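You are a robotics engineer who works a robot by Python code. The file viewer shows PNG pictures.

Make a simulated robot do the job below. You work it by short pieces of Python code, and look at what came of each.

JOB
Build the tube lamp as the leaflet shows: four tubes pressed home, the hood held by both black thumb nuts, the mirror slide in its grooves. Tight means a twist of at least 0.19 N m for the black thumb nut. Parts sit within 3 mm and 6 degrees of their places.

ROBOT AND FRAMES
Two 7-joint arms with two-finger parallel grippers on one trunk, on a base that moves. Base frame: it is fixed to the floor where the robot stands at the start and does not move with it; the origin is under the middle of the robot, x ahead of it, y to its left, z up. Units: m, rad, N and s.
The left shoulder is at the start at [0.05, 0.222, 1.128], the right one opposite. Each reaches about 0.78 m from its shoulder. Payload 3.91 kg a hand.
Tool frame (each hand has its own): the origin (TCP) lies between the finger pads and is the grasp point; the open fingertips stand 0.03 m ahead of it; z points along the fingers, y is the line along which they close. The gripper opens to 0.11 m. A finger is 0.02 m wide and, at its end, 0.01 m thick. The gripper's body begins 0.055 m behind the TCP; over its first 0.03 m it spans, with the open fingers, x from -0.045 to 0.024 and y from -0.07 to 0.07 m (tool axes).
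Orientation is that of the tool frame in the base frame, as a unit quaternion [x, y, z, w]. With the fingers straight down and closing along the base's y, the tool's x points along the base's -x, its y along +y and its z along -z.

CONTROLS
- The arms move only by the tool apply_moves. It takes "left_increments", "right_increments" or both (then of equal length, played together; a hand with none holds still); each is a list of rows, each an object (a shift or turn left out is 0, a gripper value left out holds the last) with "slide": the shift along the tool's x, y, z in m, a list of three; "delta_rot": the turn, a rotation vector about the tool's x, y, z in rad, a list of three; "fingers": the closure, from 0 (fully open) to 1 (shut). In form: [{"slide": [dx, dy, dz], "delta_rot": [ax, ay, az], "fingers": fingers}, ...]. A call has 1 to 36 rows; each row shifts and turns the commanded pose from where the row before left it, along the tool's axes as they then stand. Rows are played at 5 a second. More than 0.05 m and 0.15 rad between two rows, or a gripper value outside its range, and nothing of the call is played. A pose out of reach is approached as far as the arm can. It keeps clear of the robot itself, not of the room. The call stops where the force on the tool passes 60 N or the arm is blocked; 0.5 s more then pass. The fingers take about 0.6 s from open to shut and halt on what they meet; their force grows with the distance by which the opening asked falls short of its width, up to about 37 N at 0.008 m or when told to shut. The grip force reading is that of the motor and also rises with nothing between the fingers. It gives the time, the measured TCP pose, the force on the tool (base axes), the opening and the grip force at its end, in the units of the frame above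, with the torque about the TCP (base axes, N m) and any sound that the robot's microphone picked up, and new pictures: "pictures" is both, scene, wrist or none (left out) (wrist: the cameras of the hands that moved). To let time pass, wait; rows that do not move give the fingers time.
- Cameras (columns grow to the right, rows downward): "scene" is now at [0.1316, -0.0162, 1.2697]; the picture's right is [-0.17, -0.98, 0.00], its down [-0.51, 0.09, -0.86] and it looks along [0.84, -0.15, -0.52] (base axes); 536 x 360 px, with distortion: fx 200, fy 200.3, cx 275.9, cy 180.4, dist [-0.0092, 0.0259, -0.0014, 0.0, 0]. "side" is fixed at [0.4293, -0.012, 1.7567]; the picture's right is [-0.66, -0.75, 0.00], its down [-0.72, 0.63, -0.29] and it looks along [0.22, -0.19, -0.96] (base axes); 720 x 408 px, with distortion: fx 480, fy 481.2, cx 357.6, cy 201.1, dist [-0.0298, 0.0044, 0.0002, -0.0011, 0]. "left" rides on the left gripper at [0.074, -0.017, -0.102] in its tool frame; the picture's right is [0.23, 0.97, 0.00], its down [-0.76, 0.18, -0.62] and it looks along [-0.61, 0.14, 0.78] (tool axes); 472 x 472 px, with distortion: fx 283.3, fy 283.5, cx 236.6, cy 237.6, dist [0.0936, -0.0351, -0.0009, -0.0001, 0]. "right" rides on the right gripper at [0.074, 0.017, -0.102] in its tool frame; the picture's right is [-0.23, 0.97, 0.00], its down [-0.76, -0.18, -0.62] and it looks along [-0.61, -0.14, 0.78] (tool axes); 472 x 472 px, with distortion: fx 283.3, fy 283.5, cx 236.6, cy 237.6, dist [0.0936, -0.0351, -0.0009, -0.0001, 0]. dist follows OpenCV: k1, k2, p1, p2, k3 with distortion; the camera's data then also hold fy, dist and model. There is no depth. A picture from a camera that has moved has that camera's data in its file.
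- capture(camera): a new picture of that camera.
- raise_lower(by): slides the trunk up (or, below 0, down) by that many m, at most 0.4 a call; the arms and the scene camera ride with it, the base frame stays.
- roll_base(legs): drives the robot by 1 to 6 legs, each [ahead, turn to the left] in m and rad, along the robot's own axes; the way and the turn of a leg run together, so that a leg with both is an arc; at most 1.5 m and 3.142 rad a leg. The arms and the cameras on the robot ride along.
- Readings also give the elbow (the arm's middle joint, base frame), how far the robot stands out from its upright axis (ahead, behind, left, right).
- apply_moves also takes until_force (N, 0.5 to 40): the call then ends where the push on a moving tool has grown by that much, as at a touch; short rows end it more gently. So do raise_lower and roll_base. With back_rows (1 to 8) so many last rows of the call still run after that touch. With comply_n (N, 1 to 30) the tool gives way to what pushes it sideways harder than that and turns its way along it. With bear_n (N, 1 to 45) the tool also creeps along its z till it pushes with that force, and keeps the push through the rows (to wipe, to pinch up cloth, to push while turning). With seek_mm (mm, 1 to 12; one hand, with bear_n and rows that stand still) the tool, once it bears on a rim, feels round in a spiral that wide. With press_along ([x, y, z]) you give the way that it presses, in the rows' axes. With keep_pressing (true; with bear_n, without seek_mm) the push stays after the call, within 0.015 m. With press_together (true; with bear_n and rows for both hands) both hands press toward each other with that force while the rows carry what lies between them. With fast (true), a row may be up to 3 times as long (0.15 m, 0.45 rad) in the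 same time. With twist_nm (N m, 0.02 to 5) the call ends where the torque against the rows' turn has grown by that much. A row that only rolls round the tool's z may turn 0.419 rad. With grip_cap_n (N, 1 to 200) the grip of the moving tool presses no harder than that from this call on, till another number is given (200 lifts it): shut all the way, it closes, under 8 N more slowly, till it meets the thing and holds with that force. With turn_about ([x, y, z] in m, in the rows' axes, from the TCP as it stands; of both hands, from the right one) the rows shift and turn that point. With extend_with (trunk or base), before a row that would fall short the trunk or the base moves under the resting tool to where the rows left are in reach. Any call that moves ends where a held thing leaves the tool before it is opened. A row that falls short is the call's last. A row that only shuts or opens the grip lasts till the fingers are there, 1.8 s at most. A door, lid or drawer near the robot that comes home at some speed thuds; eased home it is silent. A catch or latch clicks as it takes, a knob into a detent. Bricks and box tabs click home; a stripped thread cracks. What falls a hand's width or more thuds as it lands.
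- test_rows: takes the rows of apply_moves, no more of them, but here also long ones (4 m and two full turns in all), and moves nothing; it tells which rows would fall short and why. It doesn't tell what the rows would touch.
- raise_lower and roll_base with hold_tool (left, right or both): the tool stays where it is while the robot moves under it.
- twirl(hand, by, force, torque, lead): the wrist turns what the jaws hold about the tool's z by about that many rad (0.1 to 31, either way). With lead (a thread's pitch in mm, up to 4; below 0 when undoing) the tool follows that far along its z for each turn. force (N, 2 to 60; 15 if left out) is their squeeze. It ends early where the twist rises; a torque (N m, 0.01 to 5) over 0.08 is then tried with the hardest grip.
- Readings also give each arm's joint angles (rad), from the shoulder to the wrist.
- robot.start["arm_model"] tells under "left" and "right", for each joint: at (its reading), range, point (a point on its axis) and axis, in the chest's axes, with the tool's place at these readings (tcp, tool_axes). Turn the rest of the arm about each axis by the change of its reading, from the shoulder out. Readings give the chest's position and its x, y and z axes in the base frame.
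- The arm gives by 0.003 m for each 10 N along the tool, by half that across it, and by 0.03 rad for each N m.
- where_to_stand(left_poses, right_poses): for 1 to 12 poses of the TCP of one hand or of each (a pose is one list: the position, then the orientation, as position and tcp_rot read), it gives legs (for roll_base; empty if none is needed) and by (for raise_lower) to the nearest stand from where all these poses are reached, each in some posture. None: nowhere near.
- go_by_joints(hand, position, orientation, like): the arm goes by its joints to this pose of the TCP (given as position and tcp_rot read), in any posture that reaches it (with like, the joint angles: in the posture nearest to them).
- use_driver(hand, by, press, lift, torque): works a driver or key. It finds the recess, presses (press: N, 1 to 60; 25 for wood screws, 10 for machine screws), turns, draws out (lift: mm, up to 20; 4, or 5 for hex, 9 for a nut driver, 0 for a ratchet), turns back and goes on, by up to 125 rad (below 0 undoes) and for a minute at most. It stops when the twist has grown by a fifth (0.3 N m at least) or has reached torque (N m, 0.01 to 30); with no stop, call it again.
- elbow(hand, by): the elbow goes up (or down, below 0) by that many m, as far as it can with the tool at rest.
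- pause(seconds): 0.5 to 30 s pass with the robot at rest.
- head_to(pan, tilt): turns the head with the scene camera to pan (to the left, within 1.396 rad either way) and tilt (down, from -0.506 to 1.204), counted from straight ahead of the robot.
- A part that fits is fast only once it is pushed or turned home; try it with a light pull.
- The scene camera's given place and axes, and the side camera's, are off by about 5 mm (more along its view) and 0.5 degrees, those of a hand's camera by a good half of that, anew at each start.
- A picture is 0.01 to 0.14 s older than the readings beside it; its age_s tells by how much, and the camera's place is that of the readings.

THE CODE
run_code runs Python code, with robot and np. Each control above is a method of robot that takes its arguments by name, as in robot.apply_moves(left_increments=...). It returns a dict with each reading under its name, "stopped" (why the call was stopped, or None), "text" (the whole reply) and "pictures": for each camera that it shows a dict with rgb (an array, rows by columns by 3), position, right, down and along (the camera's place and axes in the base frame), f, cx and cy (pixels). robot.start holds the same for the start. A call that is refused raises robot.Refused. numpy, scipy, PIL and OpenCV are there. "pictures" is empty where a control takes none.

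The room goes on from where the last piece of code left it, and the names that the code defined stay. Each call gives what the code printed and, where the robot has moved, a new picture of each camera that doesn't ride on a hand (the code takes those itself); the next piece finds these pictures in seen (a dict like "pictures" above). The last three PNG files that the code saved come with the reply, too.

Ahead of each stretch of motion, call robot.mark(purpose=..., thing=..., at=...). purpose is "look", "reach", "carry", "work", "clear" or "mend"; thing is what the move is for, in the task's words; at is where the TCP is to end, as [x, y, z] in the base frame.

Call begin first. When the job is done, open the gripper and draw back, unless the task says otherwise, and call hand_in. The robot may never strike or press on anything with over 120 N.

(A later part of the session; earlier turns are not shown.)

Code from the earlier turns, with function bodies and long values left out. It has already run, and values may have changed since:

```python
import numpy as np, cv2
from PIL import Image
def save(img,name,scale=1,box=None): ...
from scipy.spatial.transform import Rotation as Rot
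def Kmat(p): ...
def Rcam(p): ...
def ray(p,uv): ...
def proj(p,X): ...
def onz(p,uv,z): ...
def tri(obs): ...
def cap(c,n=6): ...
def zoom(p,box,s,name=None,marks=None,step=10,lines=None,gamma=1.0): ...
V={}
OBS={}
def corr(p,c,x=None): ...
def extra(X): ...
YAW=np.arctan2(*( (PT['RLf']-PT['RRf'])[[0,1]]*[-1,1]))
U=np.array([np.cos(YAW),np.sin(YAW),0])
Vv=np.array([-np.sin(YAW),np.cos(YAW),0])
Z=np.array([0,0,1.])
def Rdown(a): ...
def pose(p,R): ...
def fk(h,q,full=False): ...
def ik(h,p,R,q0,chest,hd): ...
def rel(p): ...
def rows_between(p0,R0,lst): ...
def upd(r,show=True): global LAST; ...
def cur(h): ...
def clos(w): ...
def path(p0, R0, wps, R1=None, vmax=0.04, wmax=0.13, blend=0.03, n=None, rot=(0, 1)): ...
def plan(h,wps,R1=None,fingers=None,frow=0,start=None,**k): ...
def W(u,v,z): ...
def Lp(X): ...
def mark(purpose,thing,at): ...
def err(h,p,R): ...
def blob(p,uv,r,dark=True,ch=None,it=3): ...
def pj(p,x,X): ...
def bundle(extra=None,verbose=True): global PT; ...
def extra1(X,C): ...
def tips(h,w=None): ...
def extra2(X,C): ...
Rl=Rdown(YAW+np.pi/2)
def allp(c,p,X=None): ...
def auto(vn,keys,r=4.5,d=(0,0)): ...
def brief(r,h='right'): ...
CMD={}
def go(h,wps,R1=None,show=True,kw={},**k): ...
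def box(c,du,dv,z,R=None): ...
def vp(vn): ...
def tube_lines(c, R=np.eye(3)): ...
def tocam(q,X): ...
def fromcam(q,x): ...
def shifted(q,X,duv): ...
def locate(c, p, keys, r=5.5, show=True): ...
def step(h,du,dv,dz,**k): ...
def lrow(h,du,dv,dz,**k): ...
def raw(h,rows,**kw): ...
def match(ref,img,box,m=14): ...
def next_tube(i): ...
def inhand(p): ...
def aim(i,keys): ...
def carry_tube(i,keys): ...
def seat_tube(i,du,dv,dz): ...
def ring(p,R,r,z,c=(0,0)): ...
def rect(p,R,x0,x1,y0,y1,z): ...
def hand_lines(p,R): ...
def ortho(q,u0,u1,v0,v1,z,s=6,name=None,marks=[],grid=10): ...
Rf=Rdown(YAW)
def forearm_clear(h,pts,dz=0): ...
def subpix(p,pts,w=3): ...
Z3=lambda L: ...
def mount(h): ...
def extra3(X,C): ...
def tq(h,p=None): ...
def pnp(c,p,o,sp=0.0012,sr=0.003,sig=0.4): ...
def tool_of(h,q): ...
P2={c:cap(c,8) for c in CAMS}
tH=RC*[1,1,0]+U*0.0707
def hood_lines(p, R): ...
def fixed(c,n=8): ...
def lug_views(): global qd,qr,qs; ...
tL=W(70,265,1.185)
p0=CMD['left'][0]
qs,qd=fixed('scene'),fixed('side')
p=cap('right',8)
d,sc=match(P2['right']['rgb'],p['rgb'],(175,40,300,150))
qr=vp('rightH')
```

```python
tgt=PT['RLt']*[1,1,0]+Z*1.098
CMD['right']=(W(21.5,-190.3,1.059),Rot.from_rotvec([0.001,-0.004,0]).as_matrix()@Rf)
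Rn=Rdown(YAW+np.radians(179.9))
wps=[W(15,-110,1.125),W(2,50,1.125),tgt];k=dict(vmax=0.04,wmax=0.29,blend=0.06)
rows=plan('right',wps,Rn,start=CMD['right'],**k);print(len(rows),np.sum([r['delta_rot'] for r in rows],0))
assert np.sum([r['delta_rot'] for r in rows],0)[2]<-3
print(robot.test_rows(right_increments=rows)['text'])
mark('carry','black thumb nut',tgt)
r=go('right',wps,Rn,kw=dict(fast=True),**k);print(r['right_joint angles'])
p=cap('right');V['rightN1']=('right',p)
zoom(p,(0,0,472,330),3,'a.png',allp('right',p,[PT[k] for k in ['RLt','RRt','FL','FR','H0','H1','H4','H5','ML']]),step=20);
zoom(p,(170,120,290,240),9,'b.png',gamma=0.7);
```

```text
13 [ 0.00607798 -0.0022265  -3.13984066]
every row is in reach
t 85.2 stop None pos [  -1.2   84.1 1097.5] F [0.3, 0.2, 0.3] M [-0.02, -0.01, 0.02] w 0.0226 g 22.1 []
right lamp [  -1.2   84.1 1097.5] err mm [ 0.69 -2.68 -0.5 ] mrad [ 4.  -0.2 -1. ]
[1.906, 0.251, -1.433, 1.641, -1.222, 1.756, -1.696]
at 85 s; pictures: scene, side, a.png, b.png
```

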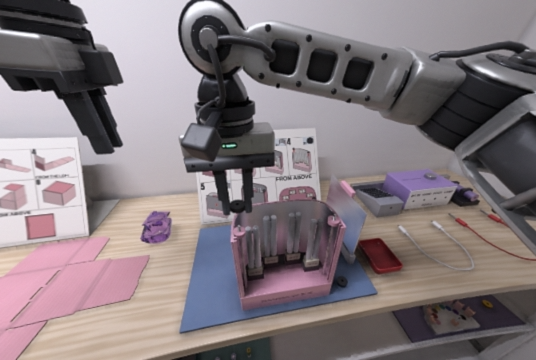

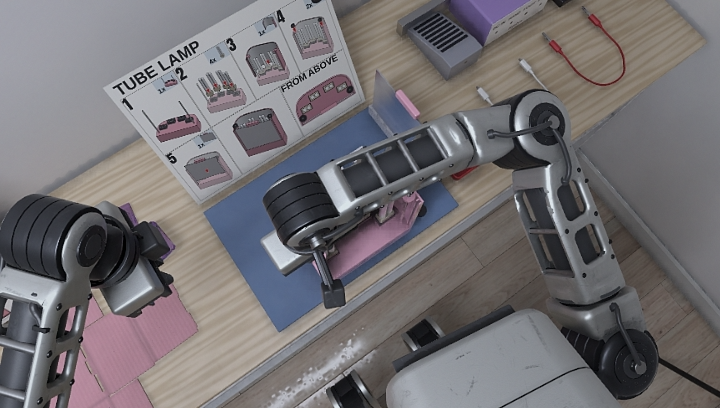

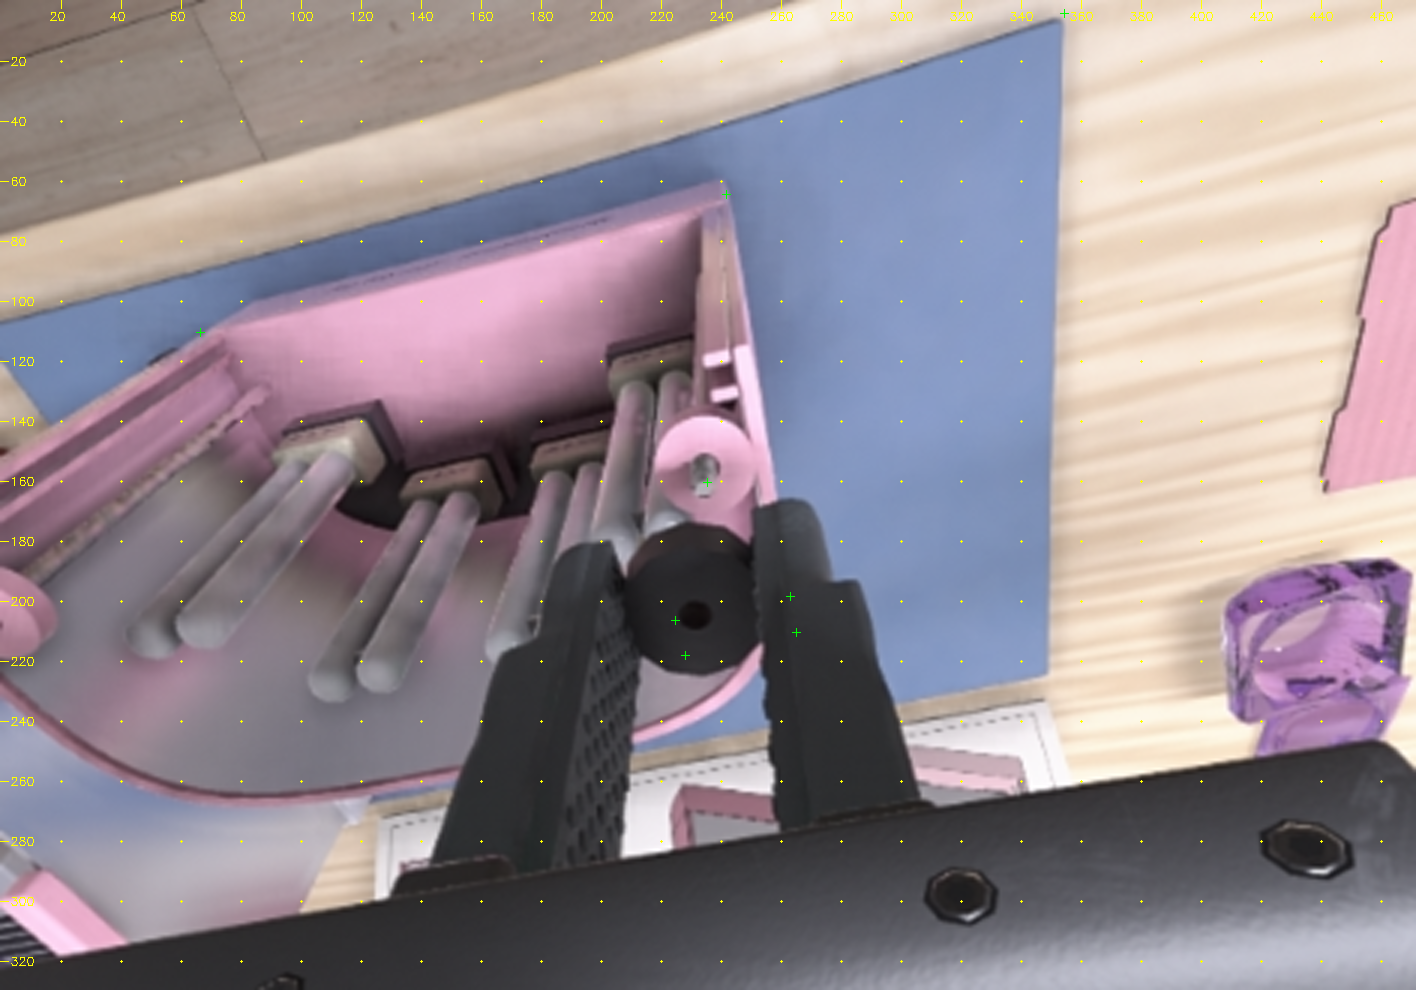

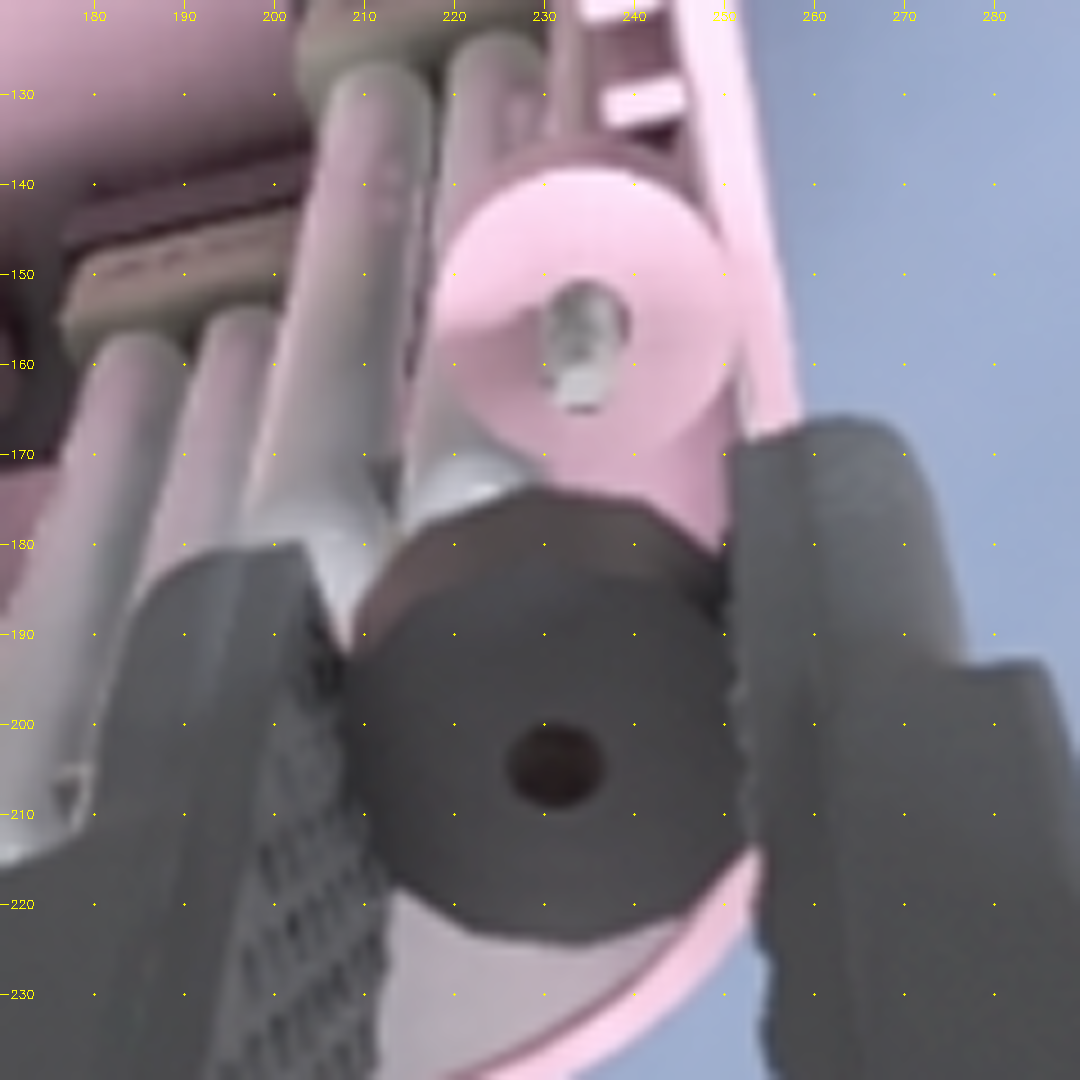

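```python
NT=onz(tq('right'),blob(p,(231.3,204.7),8),0.0182);print('nut in tool',NT*1000)
OBS['rightN1']=dict(RLt=(234.3,162.5),ML=(353.3,5.7))
q=pnp('right',p,OBS['rightN1'],sp=0.0008,sr=0.002);tp,tR=tool_of('right',q)
print(Lp(tp),Lp(tool_of('right',corr(p,'right'))[0]),Rot.from_matrix(tR@Rn.T).as_rotvec()*1000)
nb=tp+tR@(NT+[0,0,0.014]);print('nut bottom',Lp(nb),'rod',Lp(PT['RLt']))
ZH=1.0232
for uv in [(234.3,154.4),(238.5,118.8),(240.9,130.8),(249,114.3)]: print(Lp(onz(q,uv,ZH)))
ortho(q,-35,20,60,110,ZH,16,'a.png',grid=5);
qs=fixed('scene');zoom(qs,(220,190,260,245),16,'b.png',marks=[proj(qs,PT['RLt'])[0]],lines=[proj(qs,ring(tp+tR@NT,tR,0.012,z)) for z in (0,0.008)],gamma=0.6);
pl=cap('left');zoom(pl,(100,225,180,290),12,'c.png');
```

```text
nut in tool [-0.96973136  0.0313812  18.2       ]
view corr [ 0.4 -1.  -0.3  1.1  0.7  0.5] rms 0.08
[  -1.50764694   84.50432638 1096.84697546] [  -0.57161323   83.79625726 1097.30194712] [5.42401214 2.02302918 1.50851929]
nut bottom [  -0.62117265   84.7022602  1064.64516885] rod [  -2.20307625   86.67858142 1033.66032541]
[  -2.85176085   86.85452313 1023.2       ]
[ -22.97229195   94.24870254 1023.2       ]
[ -16.03541828   94.13312985 1023.2       ]
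[ -23.93043884  100.73208459 1023.2       ]
at 85 s; pictures: a.png, b.png, c.png
```

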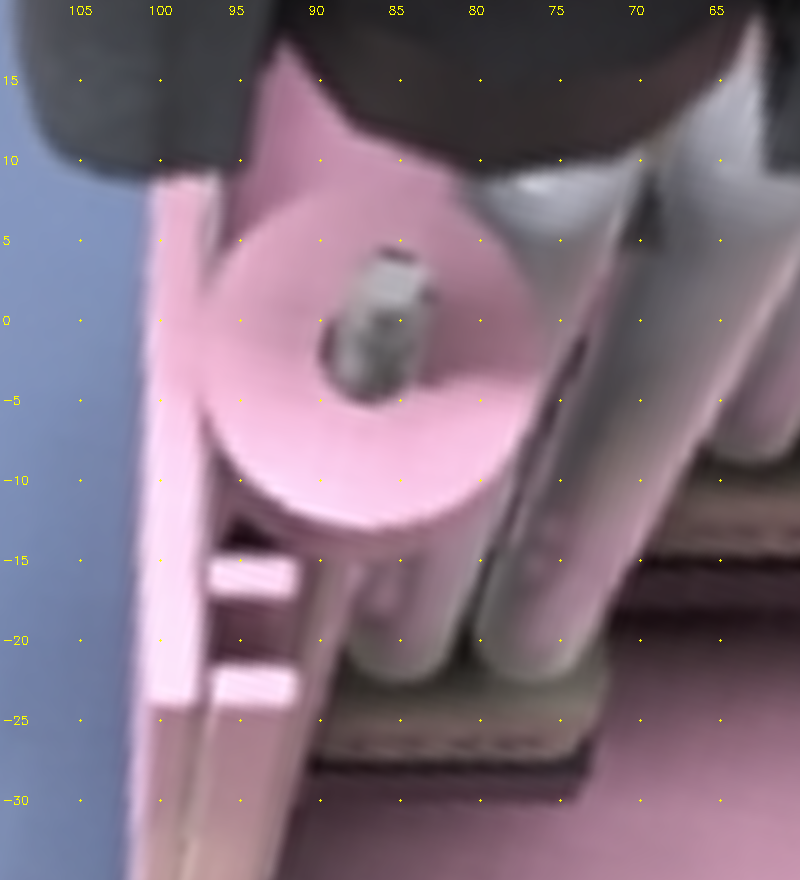

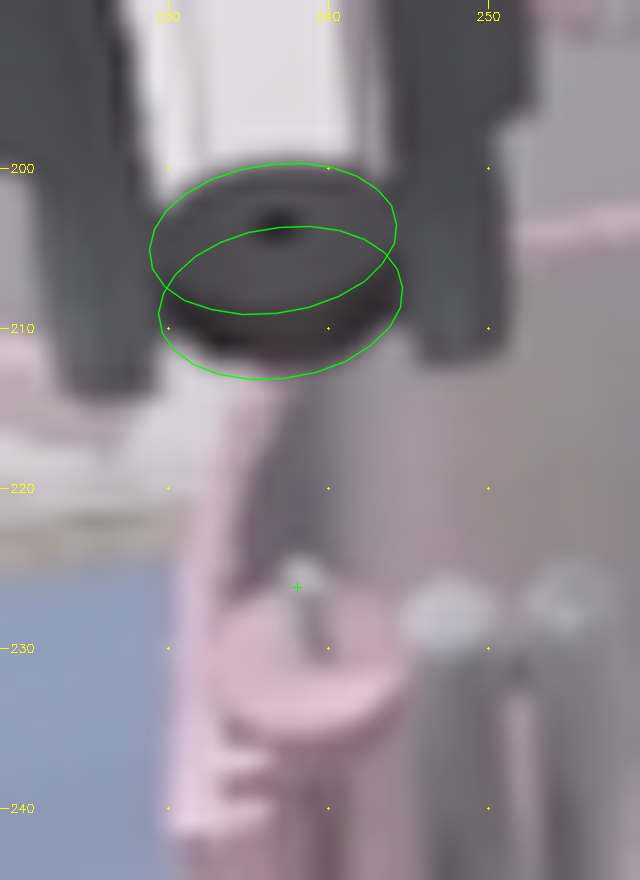

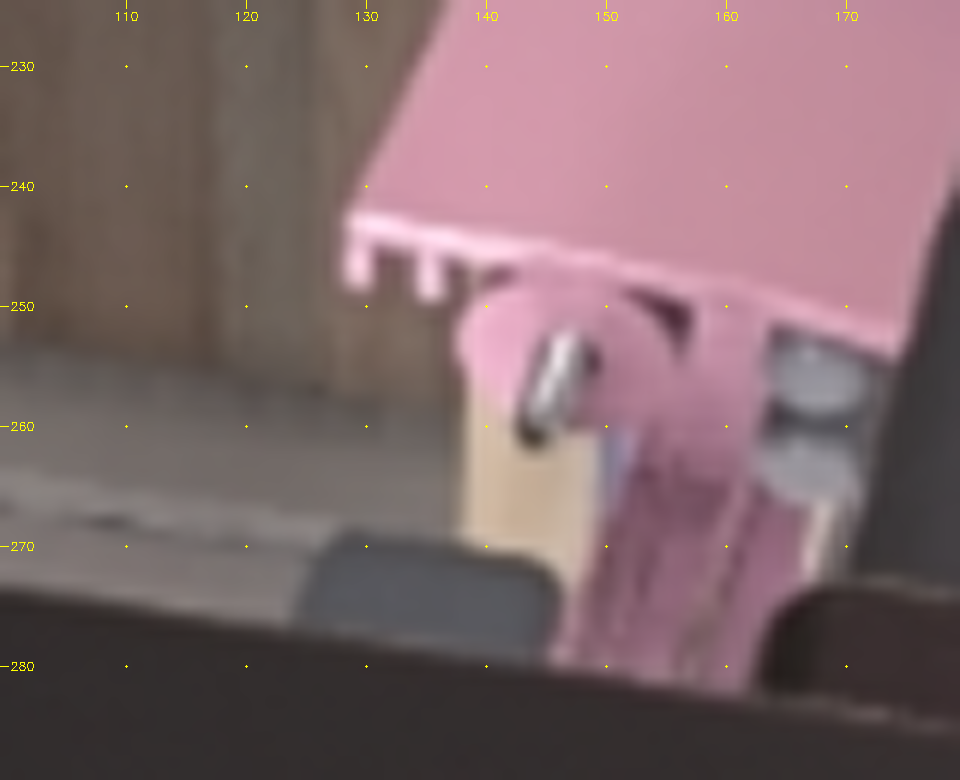

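```python
PT['G1']=onz(q,(238.5,118.8),ZH);PT['G2']=onz(q,(240.9,130.8),ZH);GL=(PT['G1']+PT['G2'])/2
CMD['right']=(tp,Rot.from_rotvec([0.003,0.0005,0]).as_matrix()@Rn)
tgt=tp+U*-0.0019+Vv*0.0021-Z*0.027
mark('carry','black thumb nut',tgt)
r=go('right',[tgt],Rn,n=3)
p=cap('right');q=corr(p,'right')
zoom(p,(170,120,290,240),9,'a.png',marks=[proj(q,PT[k])[0] for k in ['G1','G2']],gamma=0.8);
qs=fixed('scene');zoom(qs,(220,200,260,245),16,'b.png',marks=[proj(qs,PT['RLt'])[0]],gamma=0.6);
pl=cap('left');zoom(pl,(100,225,180,290),12,'c.png',gamma=0.7);
```

```text
t 86.1 stop None pos [  -5.2   87.2 1069.6] F [-0.6, 1.0, 0.1] M [0.03, -0.01, -0.01] w 0.0226 g 21.9 []
right lamp [  -5.2   87.2 1069.6] err mm [-1.7   0.76 -0.25] mrad [ 4.1  1.8 -1. ]
at 86 s; pictures: scene, side, a.png, b.png, c.png
```

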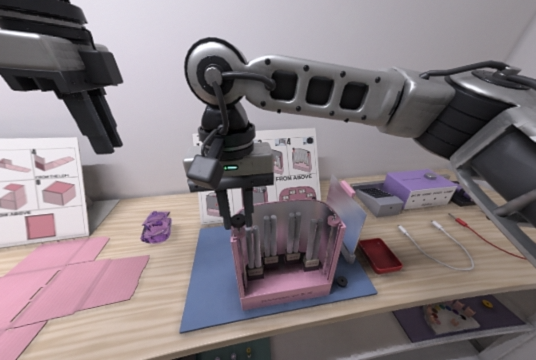

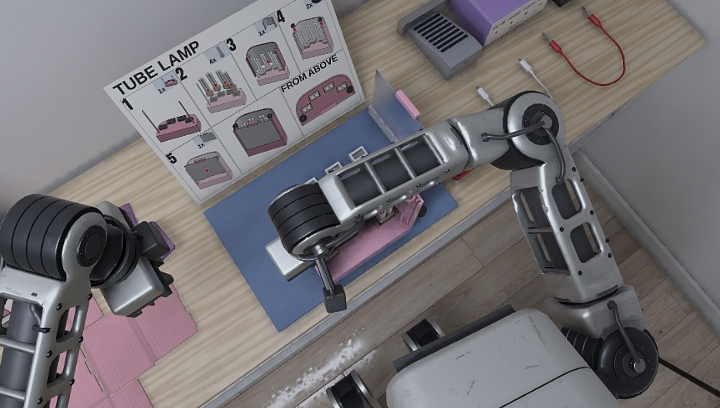

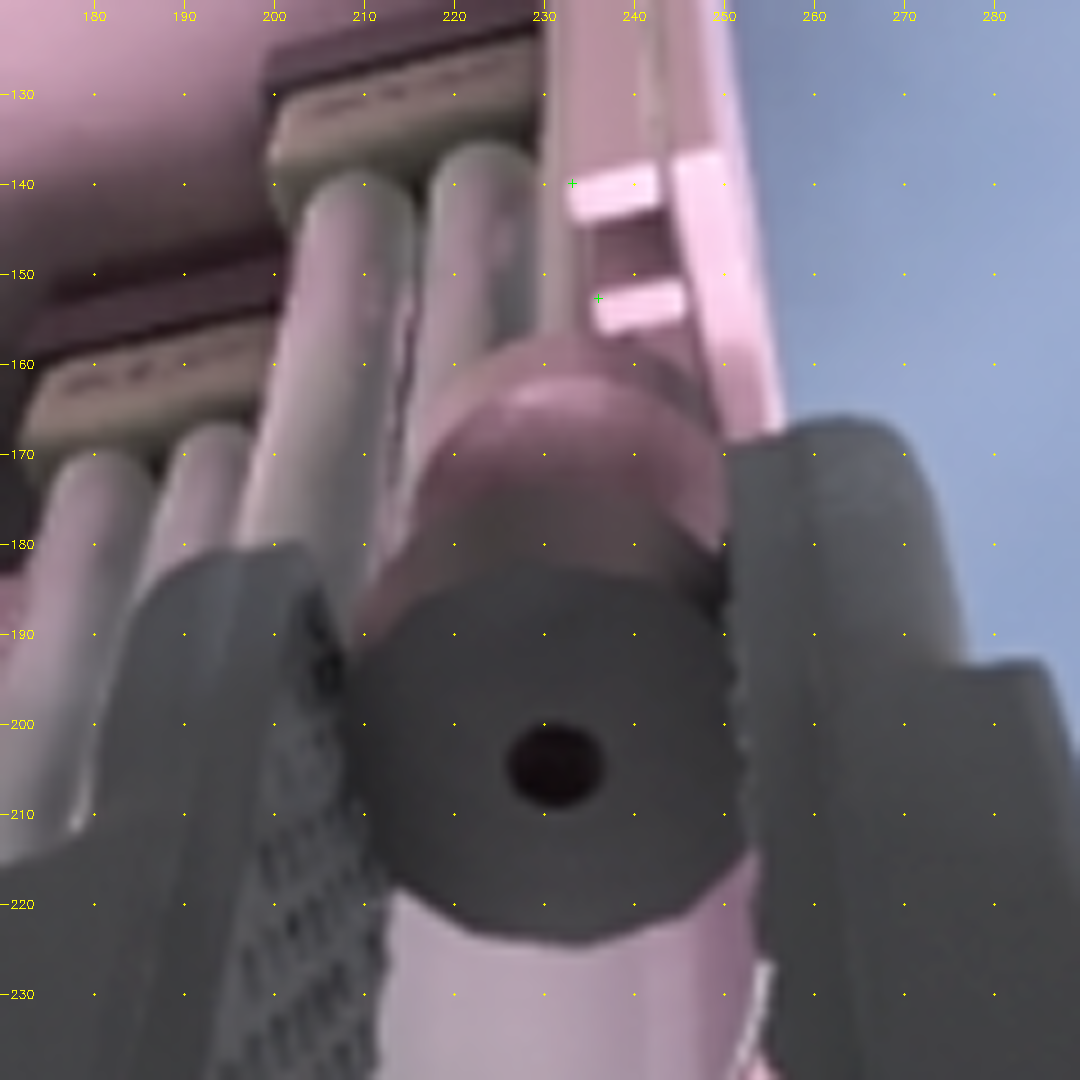

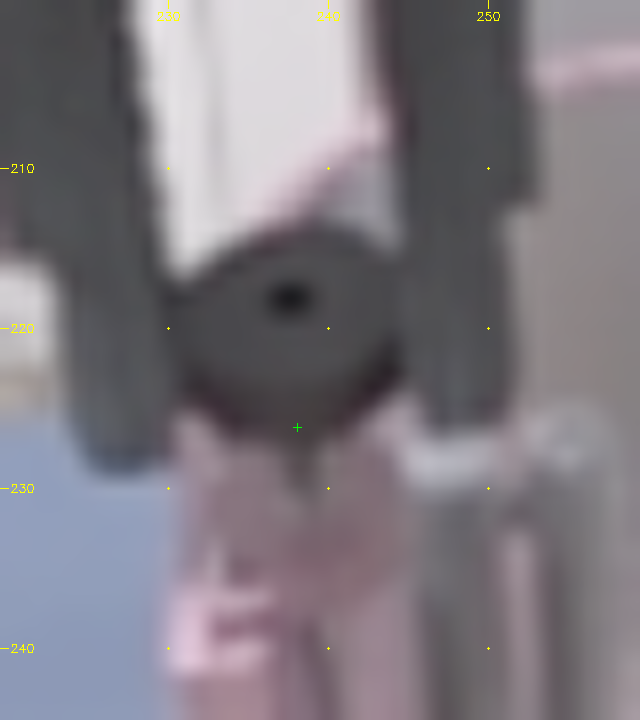

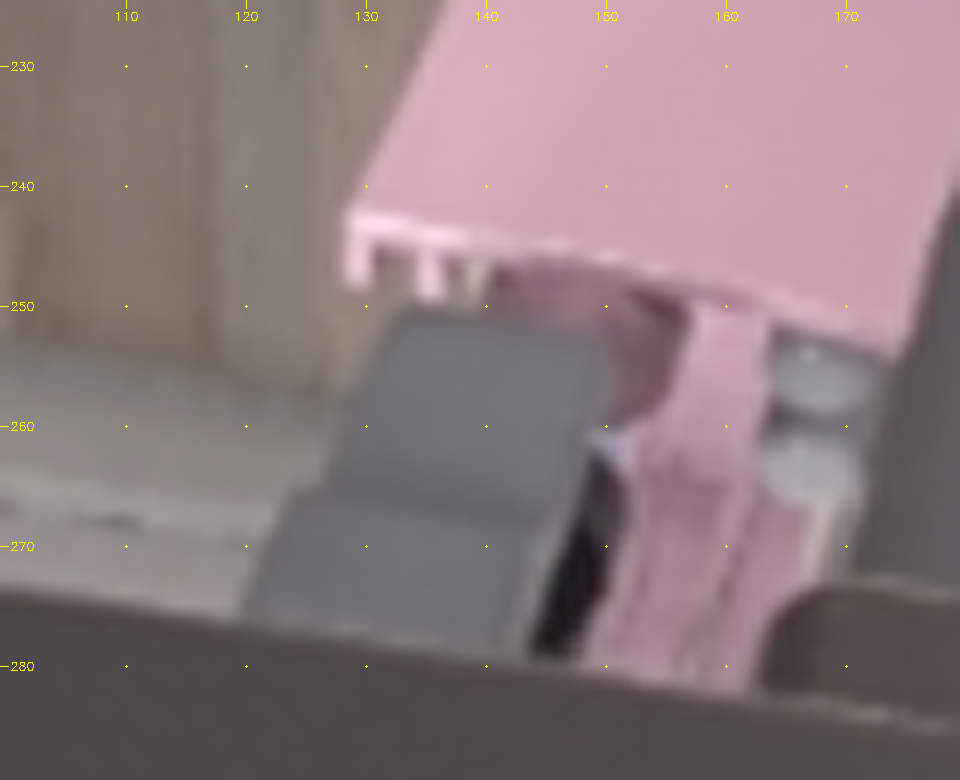

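```python
def tool_from(h,obs,z,R):
    m=tq(h);out=[]
    for k,uv in obs.items():
        o,d=ray(m,uv);o=R@o+Z*z;d=R@d;X=o+d*(PT[k][2]-o[2])/d[2];out.append((PT[k]-X)*[1,1,0]+Z*z)
    return np.mean(out,0)
tR=Rot.from_rotvec([0.0045,0.0018,0]).as_matrix()@Rn
for z in (1.069,1.070,1.071):
    tp=tool_from('right',dict(G1=(237.9,141.0),G2=(240.7,153.7)),z,tR);print(Lp(tp),Lp(tp+tR@(NT+[0,0,0.014])),proj(qs,tp+tR@NT))
print(blob(qs,(237.6,218.1),3),Lp(tool_of('right',q)[0]))
ql=pnp('left',pl,dict(G1=(129.2,246.6),G2=(135.3,247.6),ML=(160,83.6),RLt=(144,260.7)))
for uv in [(132.5,250),(151,252.3)]: print(Lp(onz(ql,uv,1.0412)))
```

```text
[  -4.00582814   85.78698669 1069.        ] [  -3.10891294   85.95468544 1036.79831085] [[237.60168057 218.80721066]]
[  -4.38616349   85.85898553 1070.        ] [  -3.48924829   86.02668428 1037.79831085] [[237.5011427  218.50708519]]
[  -4.76649884   85.93098437 1071.        ] [  -3.86958363   86.09868312 1038.79831085] [[237.4000774  218.20538076]]
(237.64, 218.24) [  -2.98361551   88.07736778 1069.31975155]
view corr [-0.5  0.   2.2 -4.3 -0.4 -1.6] rms 0.37
[ -14.03676842  107.0026566  1041.2       ]
[   5.93799266  108.26858124 1041.2       ]
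at 86 s; pictures: none, as the robot has not moved
```

```python
r=raw('right',[lrow('right',0.7,0.7,-1.2)]+[lrow('right',0,0,-1.2)]*7,until_force=3)
def nutlook(keys=('G1','G2')):
    global p,q,qs
    p=cap('right');q=corr(p,'right')
    a=zoom(p,(170,120,290,240),7,None,marks=allp('right',p,[PT[k] for k in keys]),gamma=0.7)
    qs=fixed('scene');c=proj(qs,cur('right')[0]-Z*0.03)[0].astype(int);b=zoom(qs,(c[0]-22,c[1]-28,c[0]+22,c[1]+28),15,None,gamma=0.6)
    Image.fromarray(np.hstack([a,b])).save('a.png');print('cam tool',np.round(Lp(tool_of('right',q)[0]),1))
nutlook()
```

```text
t 88.2 stop None pos [  -3.7   88.7 1060.9] F [-0.8, -1.6, 1.0] M [-0.09, 0.01, -0.04] w 0.0226 g 22.5 []
cam tool [  -1.8   88.9 1060.7]
at 88 s; pictures: scene, side, a.png
```

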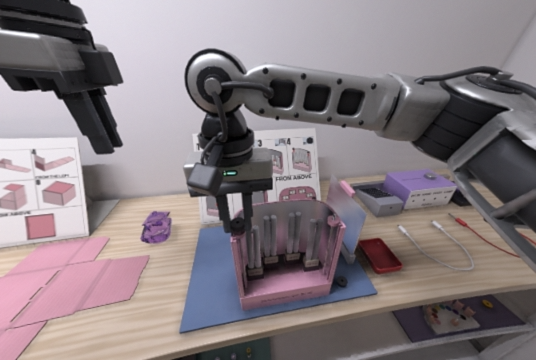

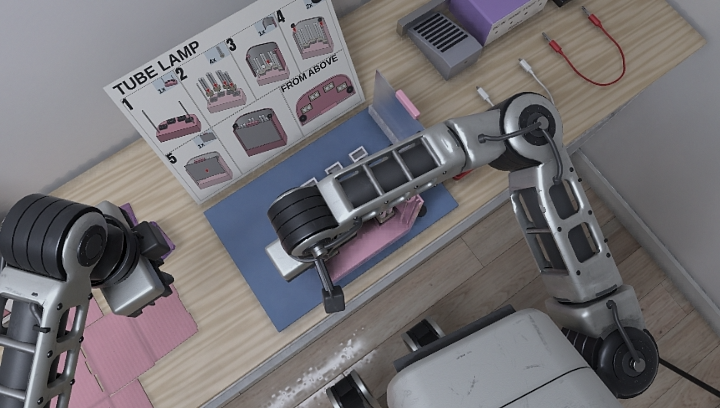

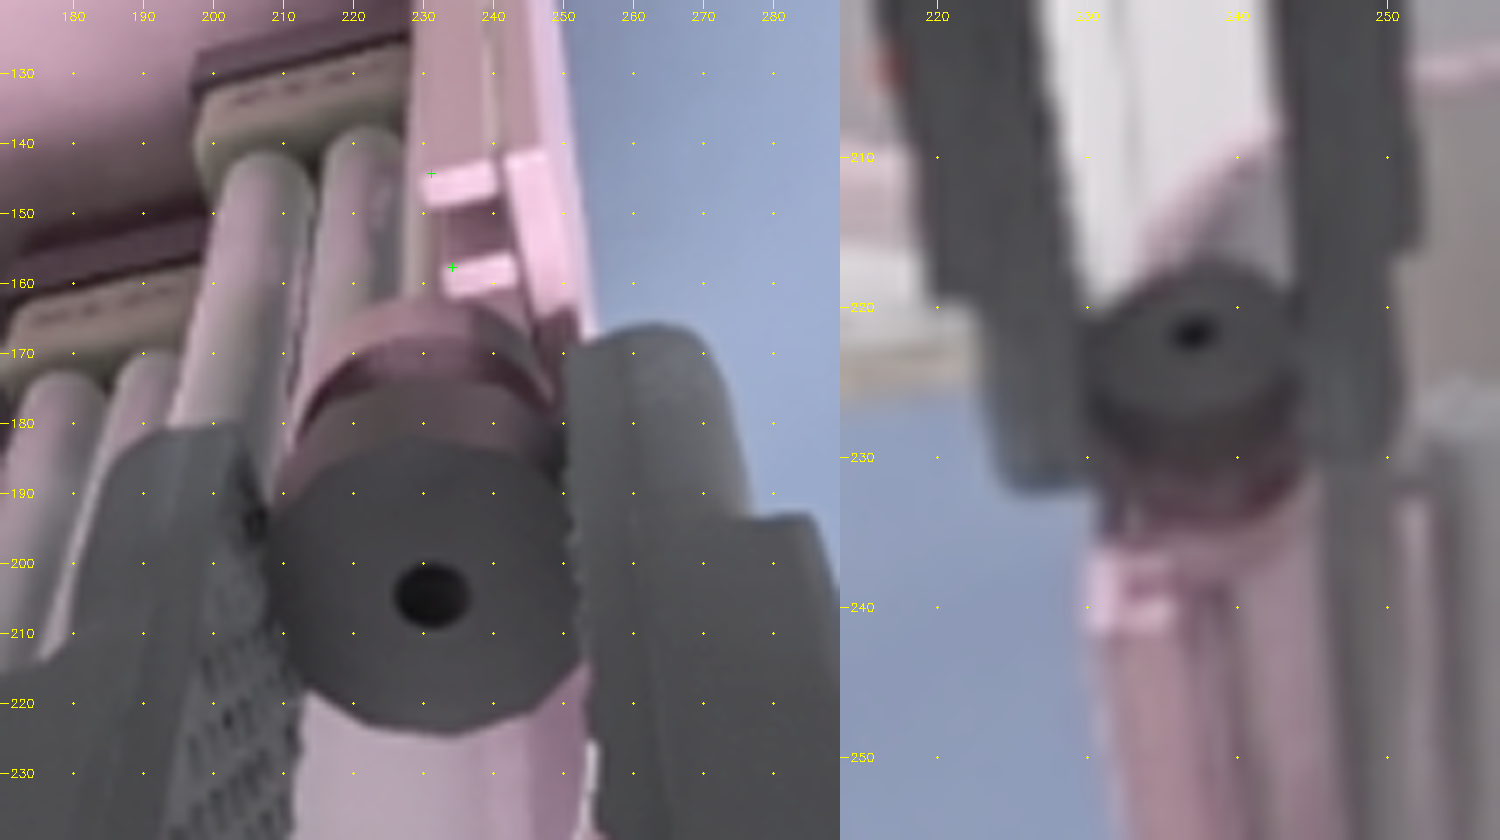

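```python
tp=tool_from('right',dict(G1=(235.4,145.7),G2=(238.2,158.8)),1.0608,tR);print(Lp(tp),Lp(tp+tR@(NT+[0,0,0.014])))
h0=blob(qs,(237,221.8),3);print(h0)
mark('work','black thumb nut',PT['RLt']*[1,1,0]+Z*1.056)
r=raw('right',[dict(delta_rot=[0,0,0.2])]+[dict(delta_rot=[0,0,0.4])]*10,bear_n=4,twist_nm=0.15)
print(r['right_joint angles'])
nutlook();print(blob(qs,h0,3))
```

```text
[  -3.01275496   86.97932578 1060.8       ] [  -2.11583975   87.14702453 1028.59831085]
(237.11, 221.78)
t 91.2 stop None pos [  -1.9   87.  1055.7] F [0.5, -4.7, 4.1] M [-0.11, 0.0, 0.04] w 0.0226 g 21.6 []
[2.199, 0.215, -1.89, 1.703, -0.977, 1.363, 2.384]
cam tool [  -1.7   86.5 1057.6]
(233.17, 221.48)
at 91 s; pictures: scene, side, a.png
```

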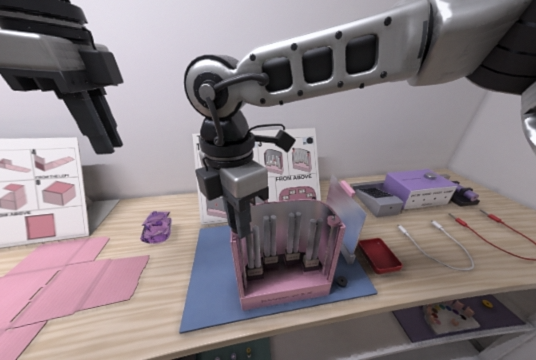

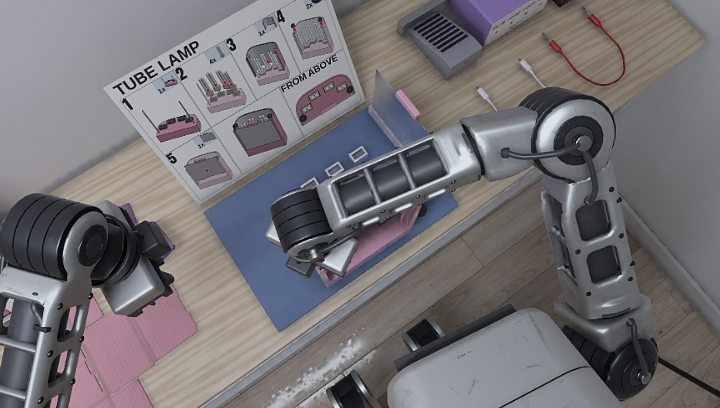

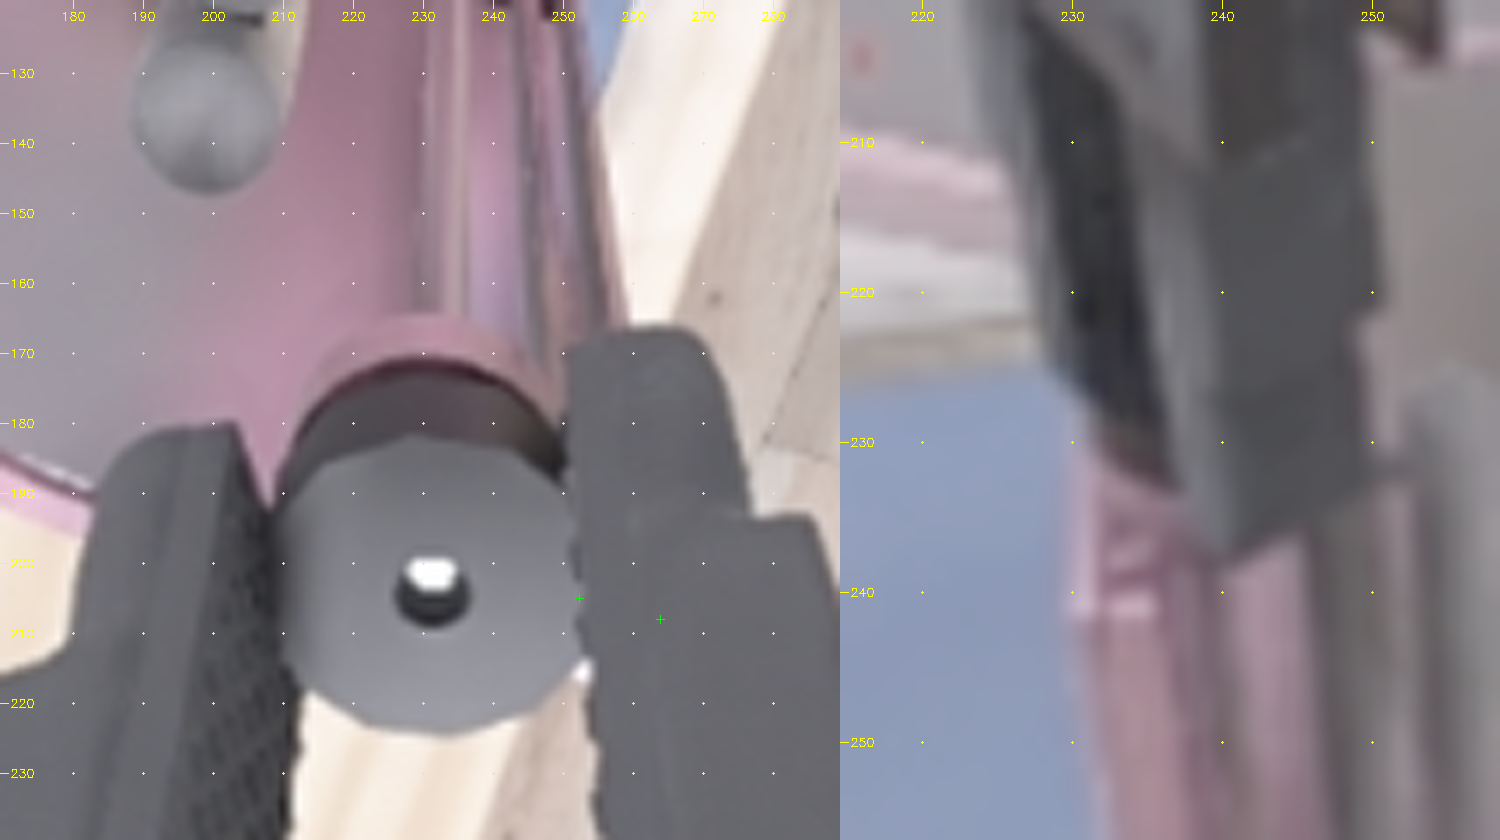

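```python
r=upd(robot.twirl(hand='right',by=19,force=15,torque=0.27,lead=0.8),False);brief(r);print(r['right_joint angles'])
nutlook()
```

```text
t 134.3 stop None pos [  -2.1   88.8 1056.2] F [-0.6, -0.4, 0.2] M [0.03, -0.02, 0.02] w 0.0358 g 0.1 ['fingers rolled: 19.007', 'strokes: 7']
[2.213, 0.211, -1.916, 1.702, -0.944, 1.335, 2.527]
cam tool [  -1.6   89.2 1055.1]
at 134 s; pictures: scene, side, a.png
```

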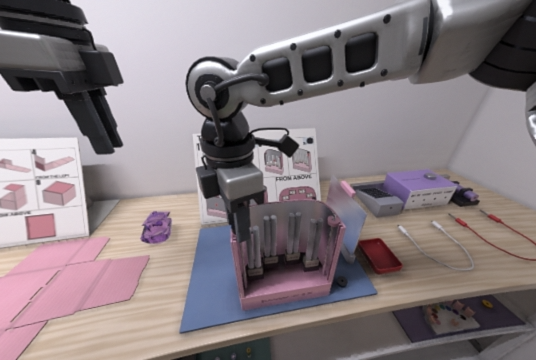

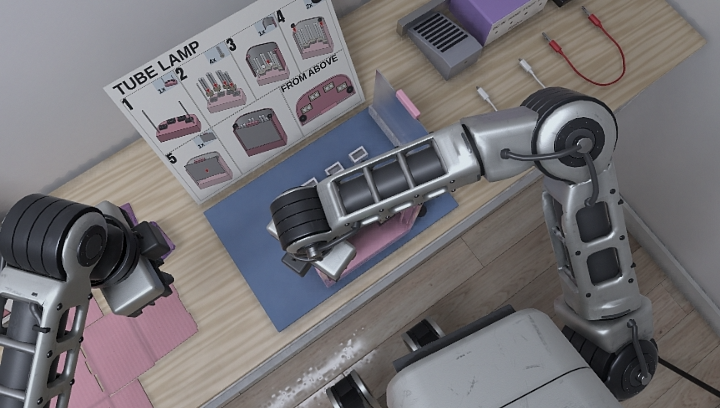

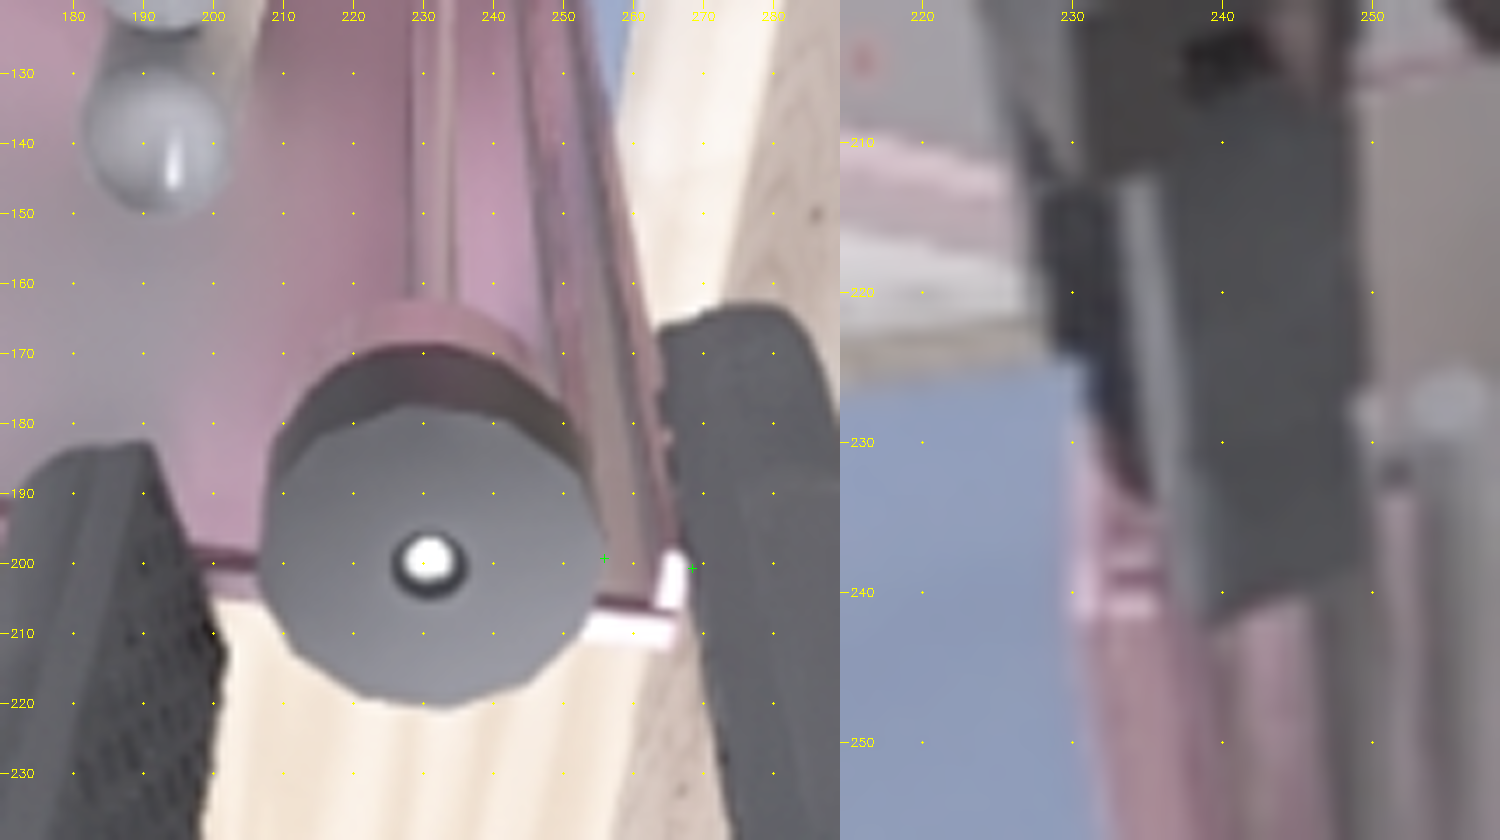

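```python
r=upd(robot.twirl(hand='right',by=12.6,force=15,torque=0.27,lead=0.8),False);brief(r);print(r['right_joint angles'])
nutlook()
```

```text
t 154.9 stop the twist at the wrist rose to the torque asked for pos [  -2.5   86.7 1055. ] F [0.5, -0.5, 0.2] M [0.0, 0.0, -0.01] w 0.0353 g 0.0 ['fingers rolled: 3.019', 'strokes: 4', 'stopped: the twist at the wrist rose to the torque asked for']
[2.122, 0.241, -1.812, 1.705, -1.04, 1.414, 1.785]
cam tool [  -1.9   87.6 1056.2]
at 155 s; pictures: scene, side, a.png
```

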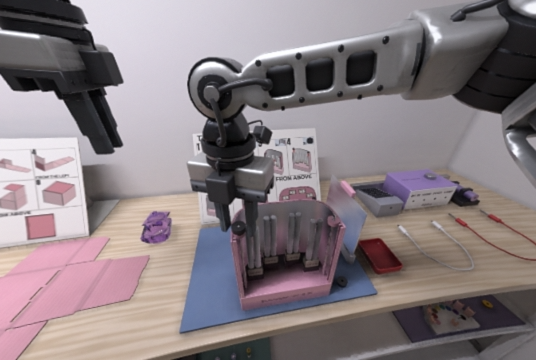

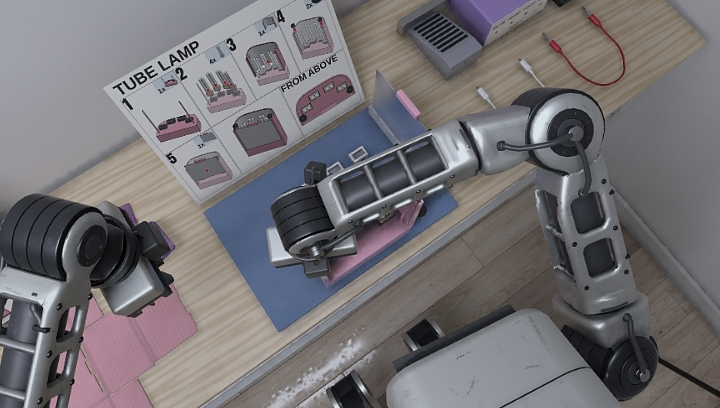

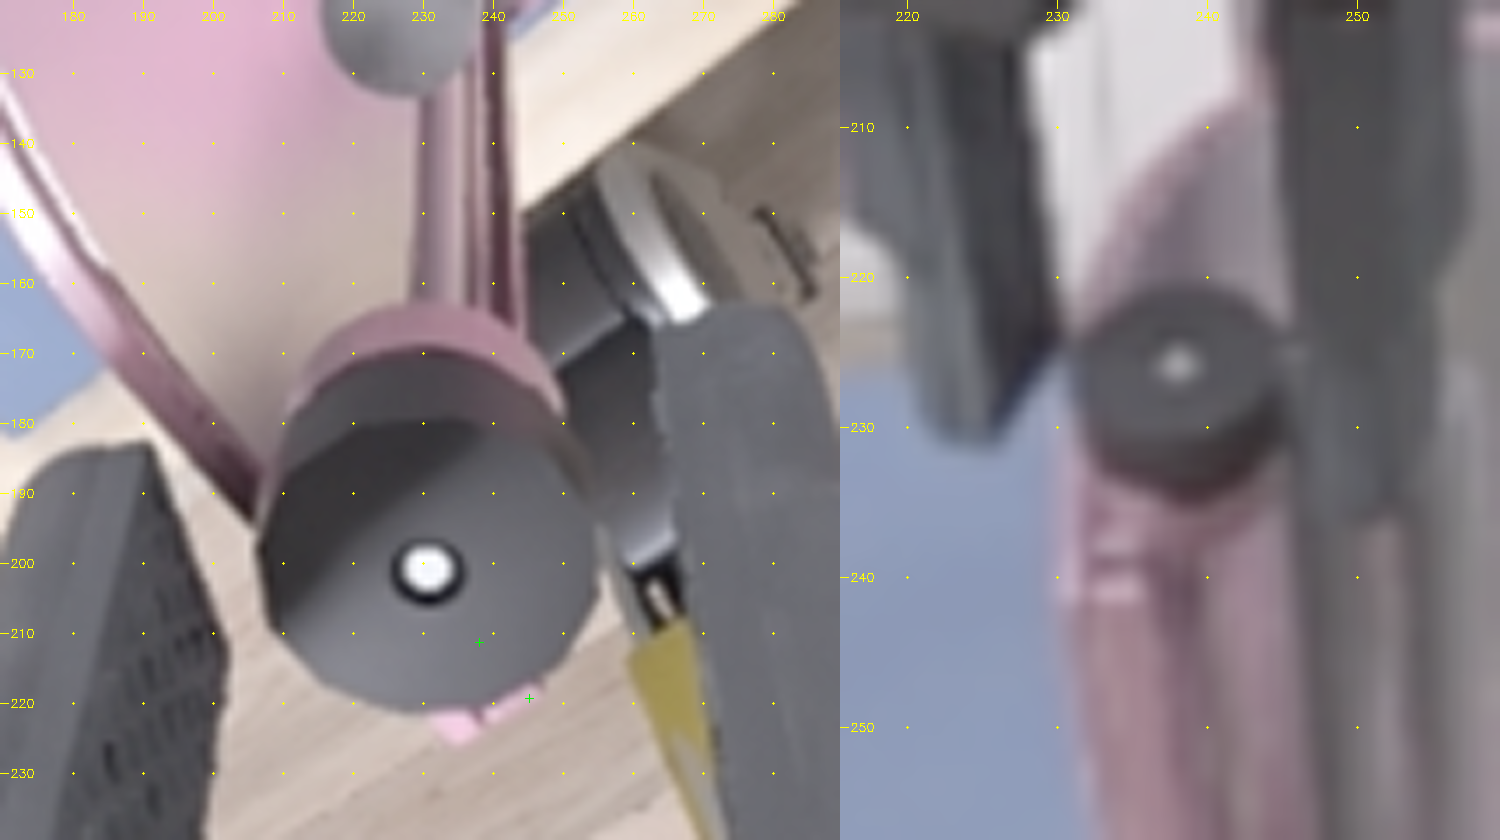

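```python
def heading(R): return np.arctan2(R[1,0],R[0,0])-YAW
def path(p0,R0,wps,R1=None,vmax=0.04,wmax=0.13,blend=0.03,n=None,rot=(0,1),way=0):
    pts=[np.array(p0,float)]+[np.array(w,float) for w in wps]; R1=R0 if R1 is None else R1
    D=[pts[0]]
    for i in range(1,len(pts)-1):
        a,b,c=pts[i-1:i+2]; la,lc=np.linalg.norm(a-b),np.linalg.norm(c-b)
        bl=blend[i-1] if np.ndim(blend) else blend
        s=b+(a-b)/la*min(bl,la*(0.5 if i>1 else 1)); e=b+(c-b)/lc*min(bl,lc*(0.5 if i<len(pts)-2 else 1))
        D+=[(1-t)**2*s+2*t*(1-t)*b+t*t*e for t in np.linspace(0,1,12)]
    D=np.array(D+[pts[-1]]); L=np.r_[0,np.cumsum(np.linalg.norm(np.diff(D,axis=0),axis=1))]
    da=(heading(R1)-heading(R0)+np.pi)%(2*np.pi)-np.pi
    if way and da*way<0: da+=way*2*np.pi
    rv=Rot.from_matrix(R1@(Rot.from_euler('z',da).as_matrix()@R0).T).as_rotvec(); ang=(abs(da)+np.linalg.norm(rv))/(rot[1]-rot[0])
    def prof(n):
        k=np.arange(n)+.5; w=np.minimum(1,np.minimum(k/1.6,(n-k)/2.2)); return np.cumsum(w)/w.sum(),w.max()/w.sum()
    if n is None:
        n=1
        while prof(n)[1]*L[-1]>vmax or prof(n)[1]*ang>wmax: n+=1
    out=[]
    for s in prof(n)[0]:
        p=np.array([np.interp(s*L[-1],L,D[:,j]) for j in range(3)]);t=np.clip((s-rot[0])/(rot[1]-rot[0]),0,1)
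        out.append((p,Rot.from_rotvec(rv*t).as_matrix()@Rot.from_euler('z',da*t).as_matrix()@R0))
    return out
qd0=vp('side0')
for uv in [(455,180),(483,159),(433,140)]: print('tray',Lp(onz(qd0,uv,0.82)))
print('slide holder',Lp(onz(qd0,(422.5,181.3),0.8075)),Lp(PT['NA']))
pc,Rc_=cur('right');print(np.degrees(heading(Rc_)),Rot.from_matrix(Rc_@Rdown(YAW+heading(Rc_)).T).as_rotvec())
CMD['right']=(W(-2.2,87.2,1.0555),Rdown(YAW+heading(Rc_)))
Ra=Rdown(YAW+np.radians(168));tA=PT['NA']*[1,1,0]-Ra[:,1]*0.038
p0=CMD['right'][0]
wps=[p0*[1,1,0]+Z*1.105,W(-28,-203,1.105),tA+Z*0.875];k=dict(vmax=0.036,wmax=0.33,blend=[0.03,0.07],rot=(0.05,0.64),way=1)
pp=path(*CMD['right'],wps,Ra,**k)
for i,(a,b) in enumerate(pp): print(i,np.round(Lp(a)),round(np.degrees(heading(b))),end='; ')
print(robot.test_rows(right_increments=plan('right',wps,Ra,start=CMD['right'],**k))['text'])
```

```text
tray [   5.1515097  -235.88694105  820.        ]
tray [   7.72099722 -312.59816805  820.        ]
tray [ 101.56774015 -252.99509417  820.        ]
slide holder [  43.77690698 -183.18902256  807.5       ] [  -4.39232144 -139.30175349  821.66547677]
-24.817025920120848 [ 0.01176713  0.0050519  -0.00003895]
0 [  -2.   87. 1065.] -25; 1 [  -2.   84. 1092.] -19; 2 [  -5.   60. 1105.] -1; 3 [  -7.   30. 1105.] 17; 4 [ -10.    1. 1105.] 35; 5 [ -12.  -28. 1105.] 53; 6 [ -15.  -57. 1105.] 71; 7 [ -18.  -86. 1105.] 89; 8 [ -20. -115. 1105.] 107; 9 [ -23. -144. 1104.] 125; 10 [ -25. -172. 1097.] 143; 11 [ -25. -191. 1075.] 161; 12 [ -24. -196. 1046.] 168; 13 [ -22. -193. 1017.] 168; 14 [ -20. -190.  988.] 168; 15 [ -18. -186.  959.] 168; 16 [ -16. -183.  930.] 168; 17 [ -14. -180.  901.] 168; 18 [ -13. -177.  882.] 168; 19 [ -12. -176.  875.] 168; every row is in reach
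at 155 s; pictures: scene, side
```

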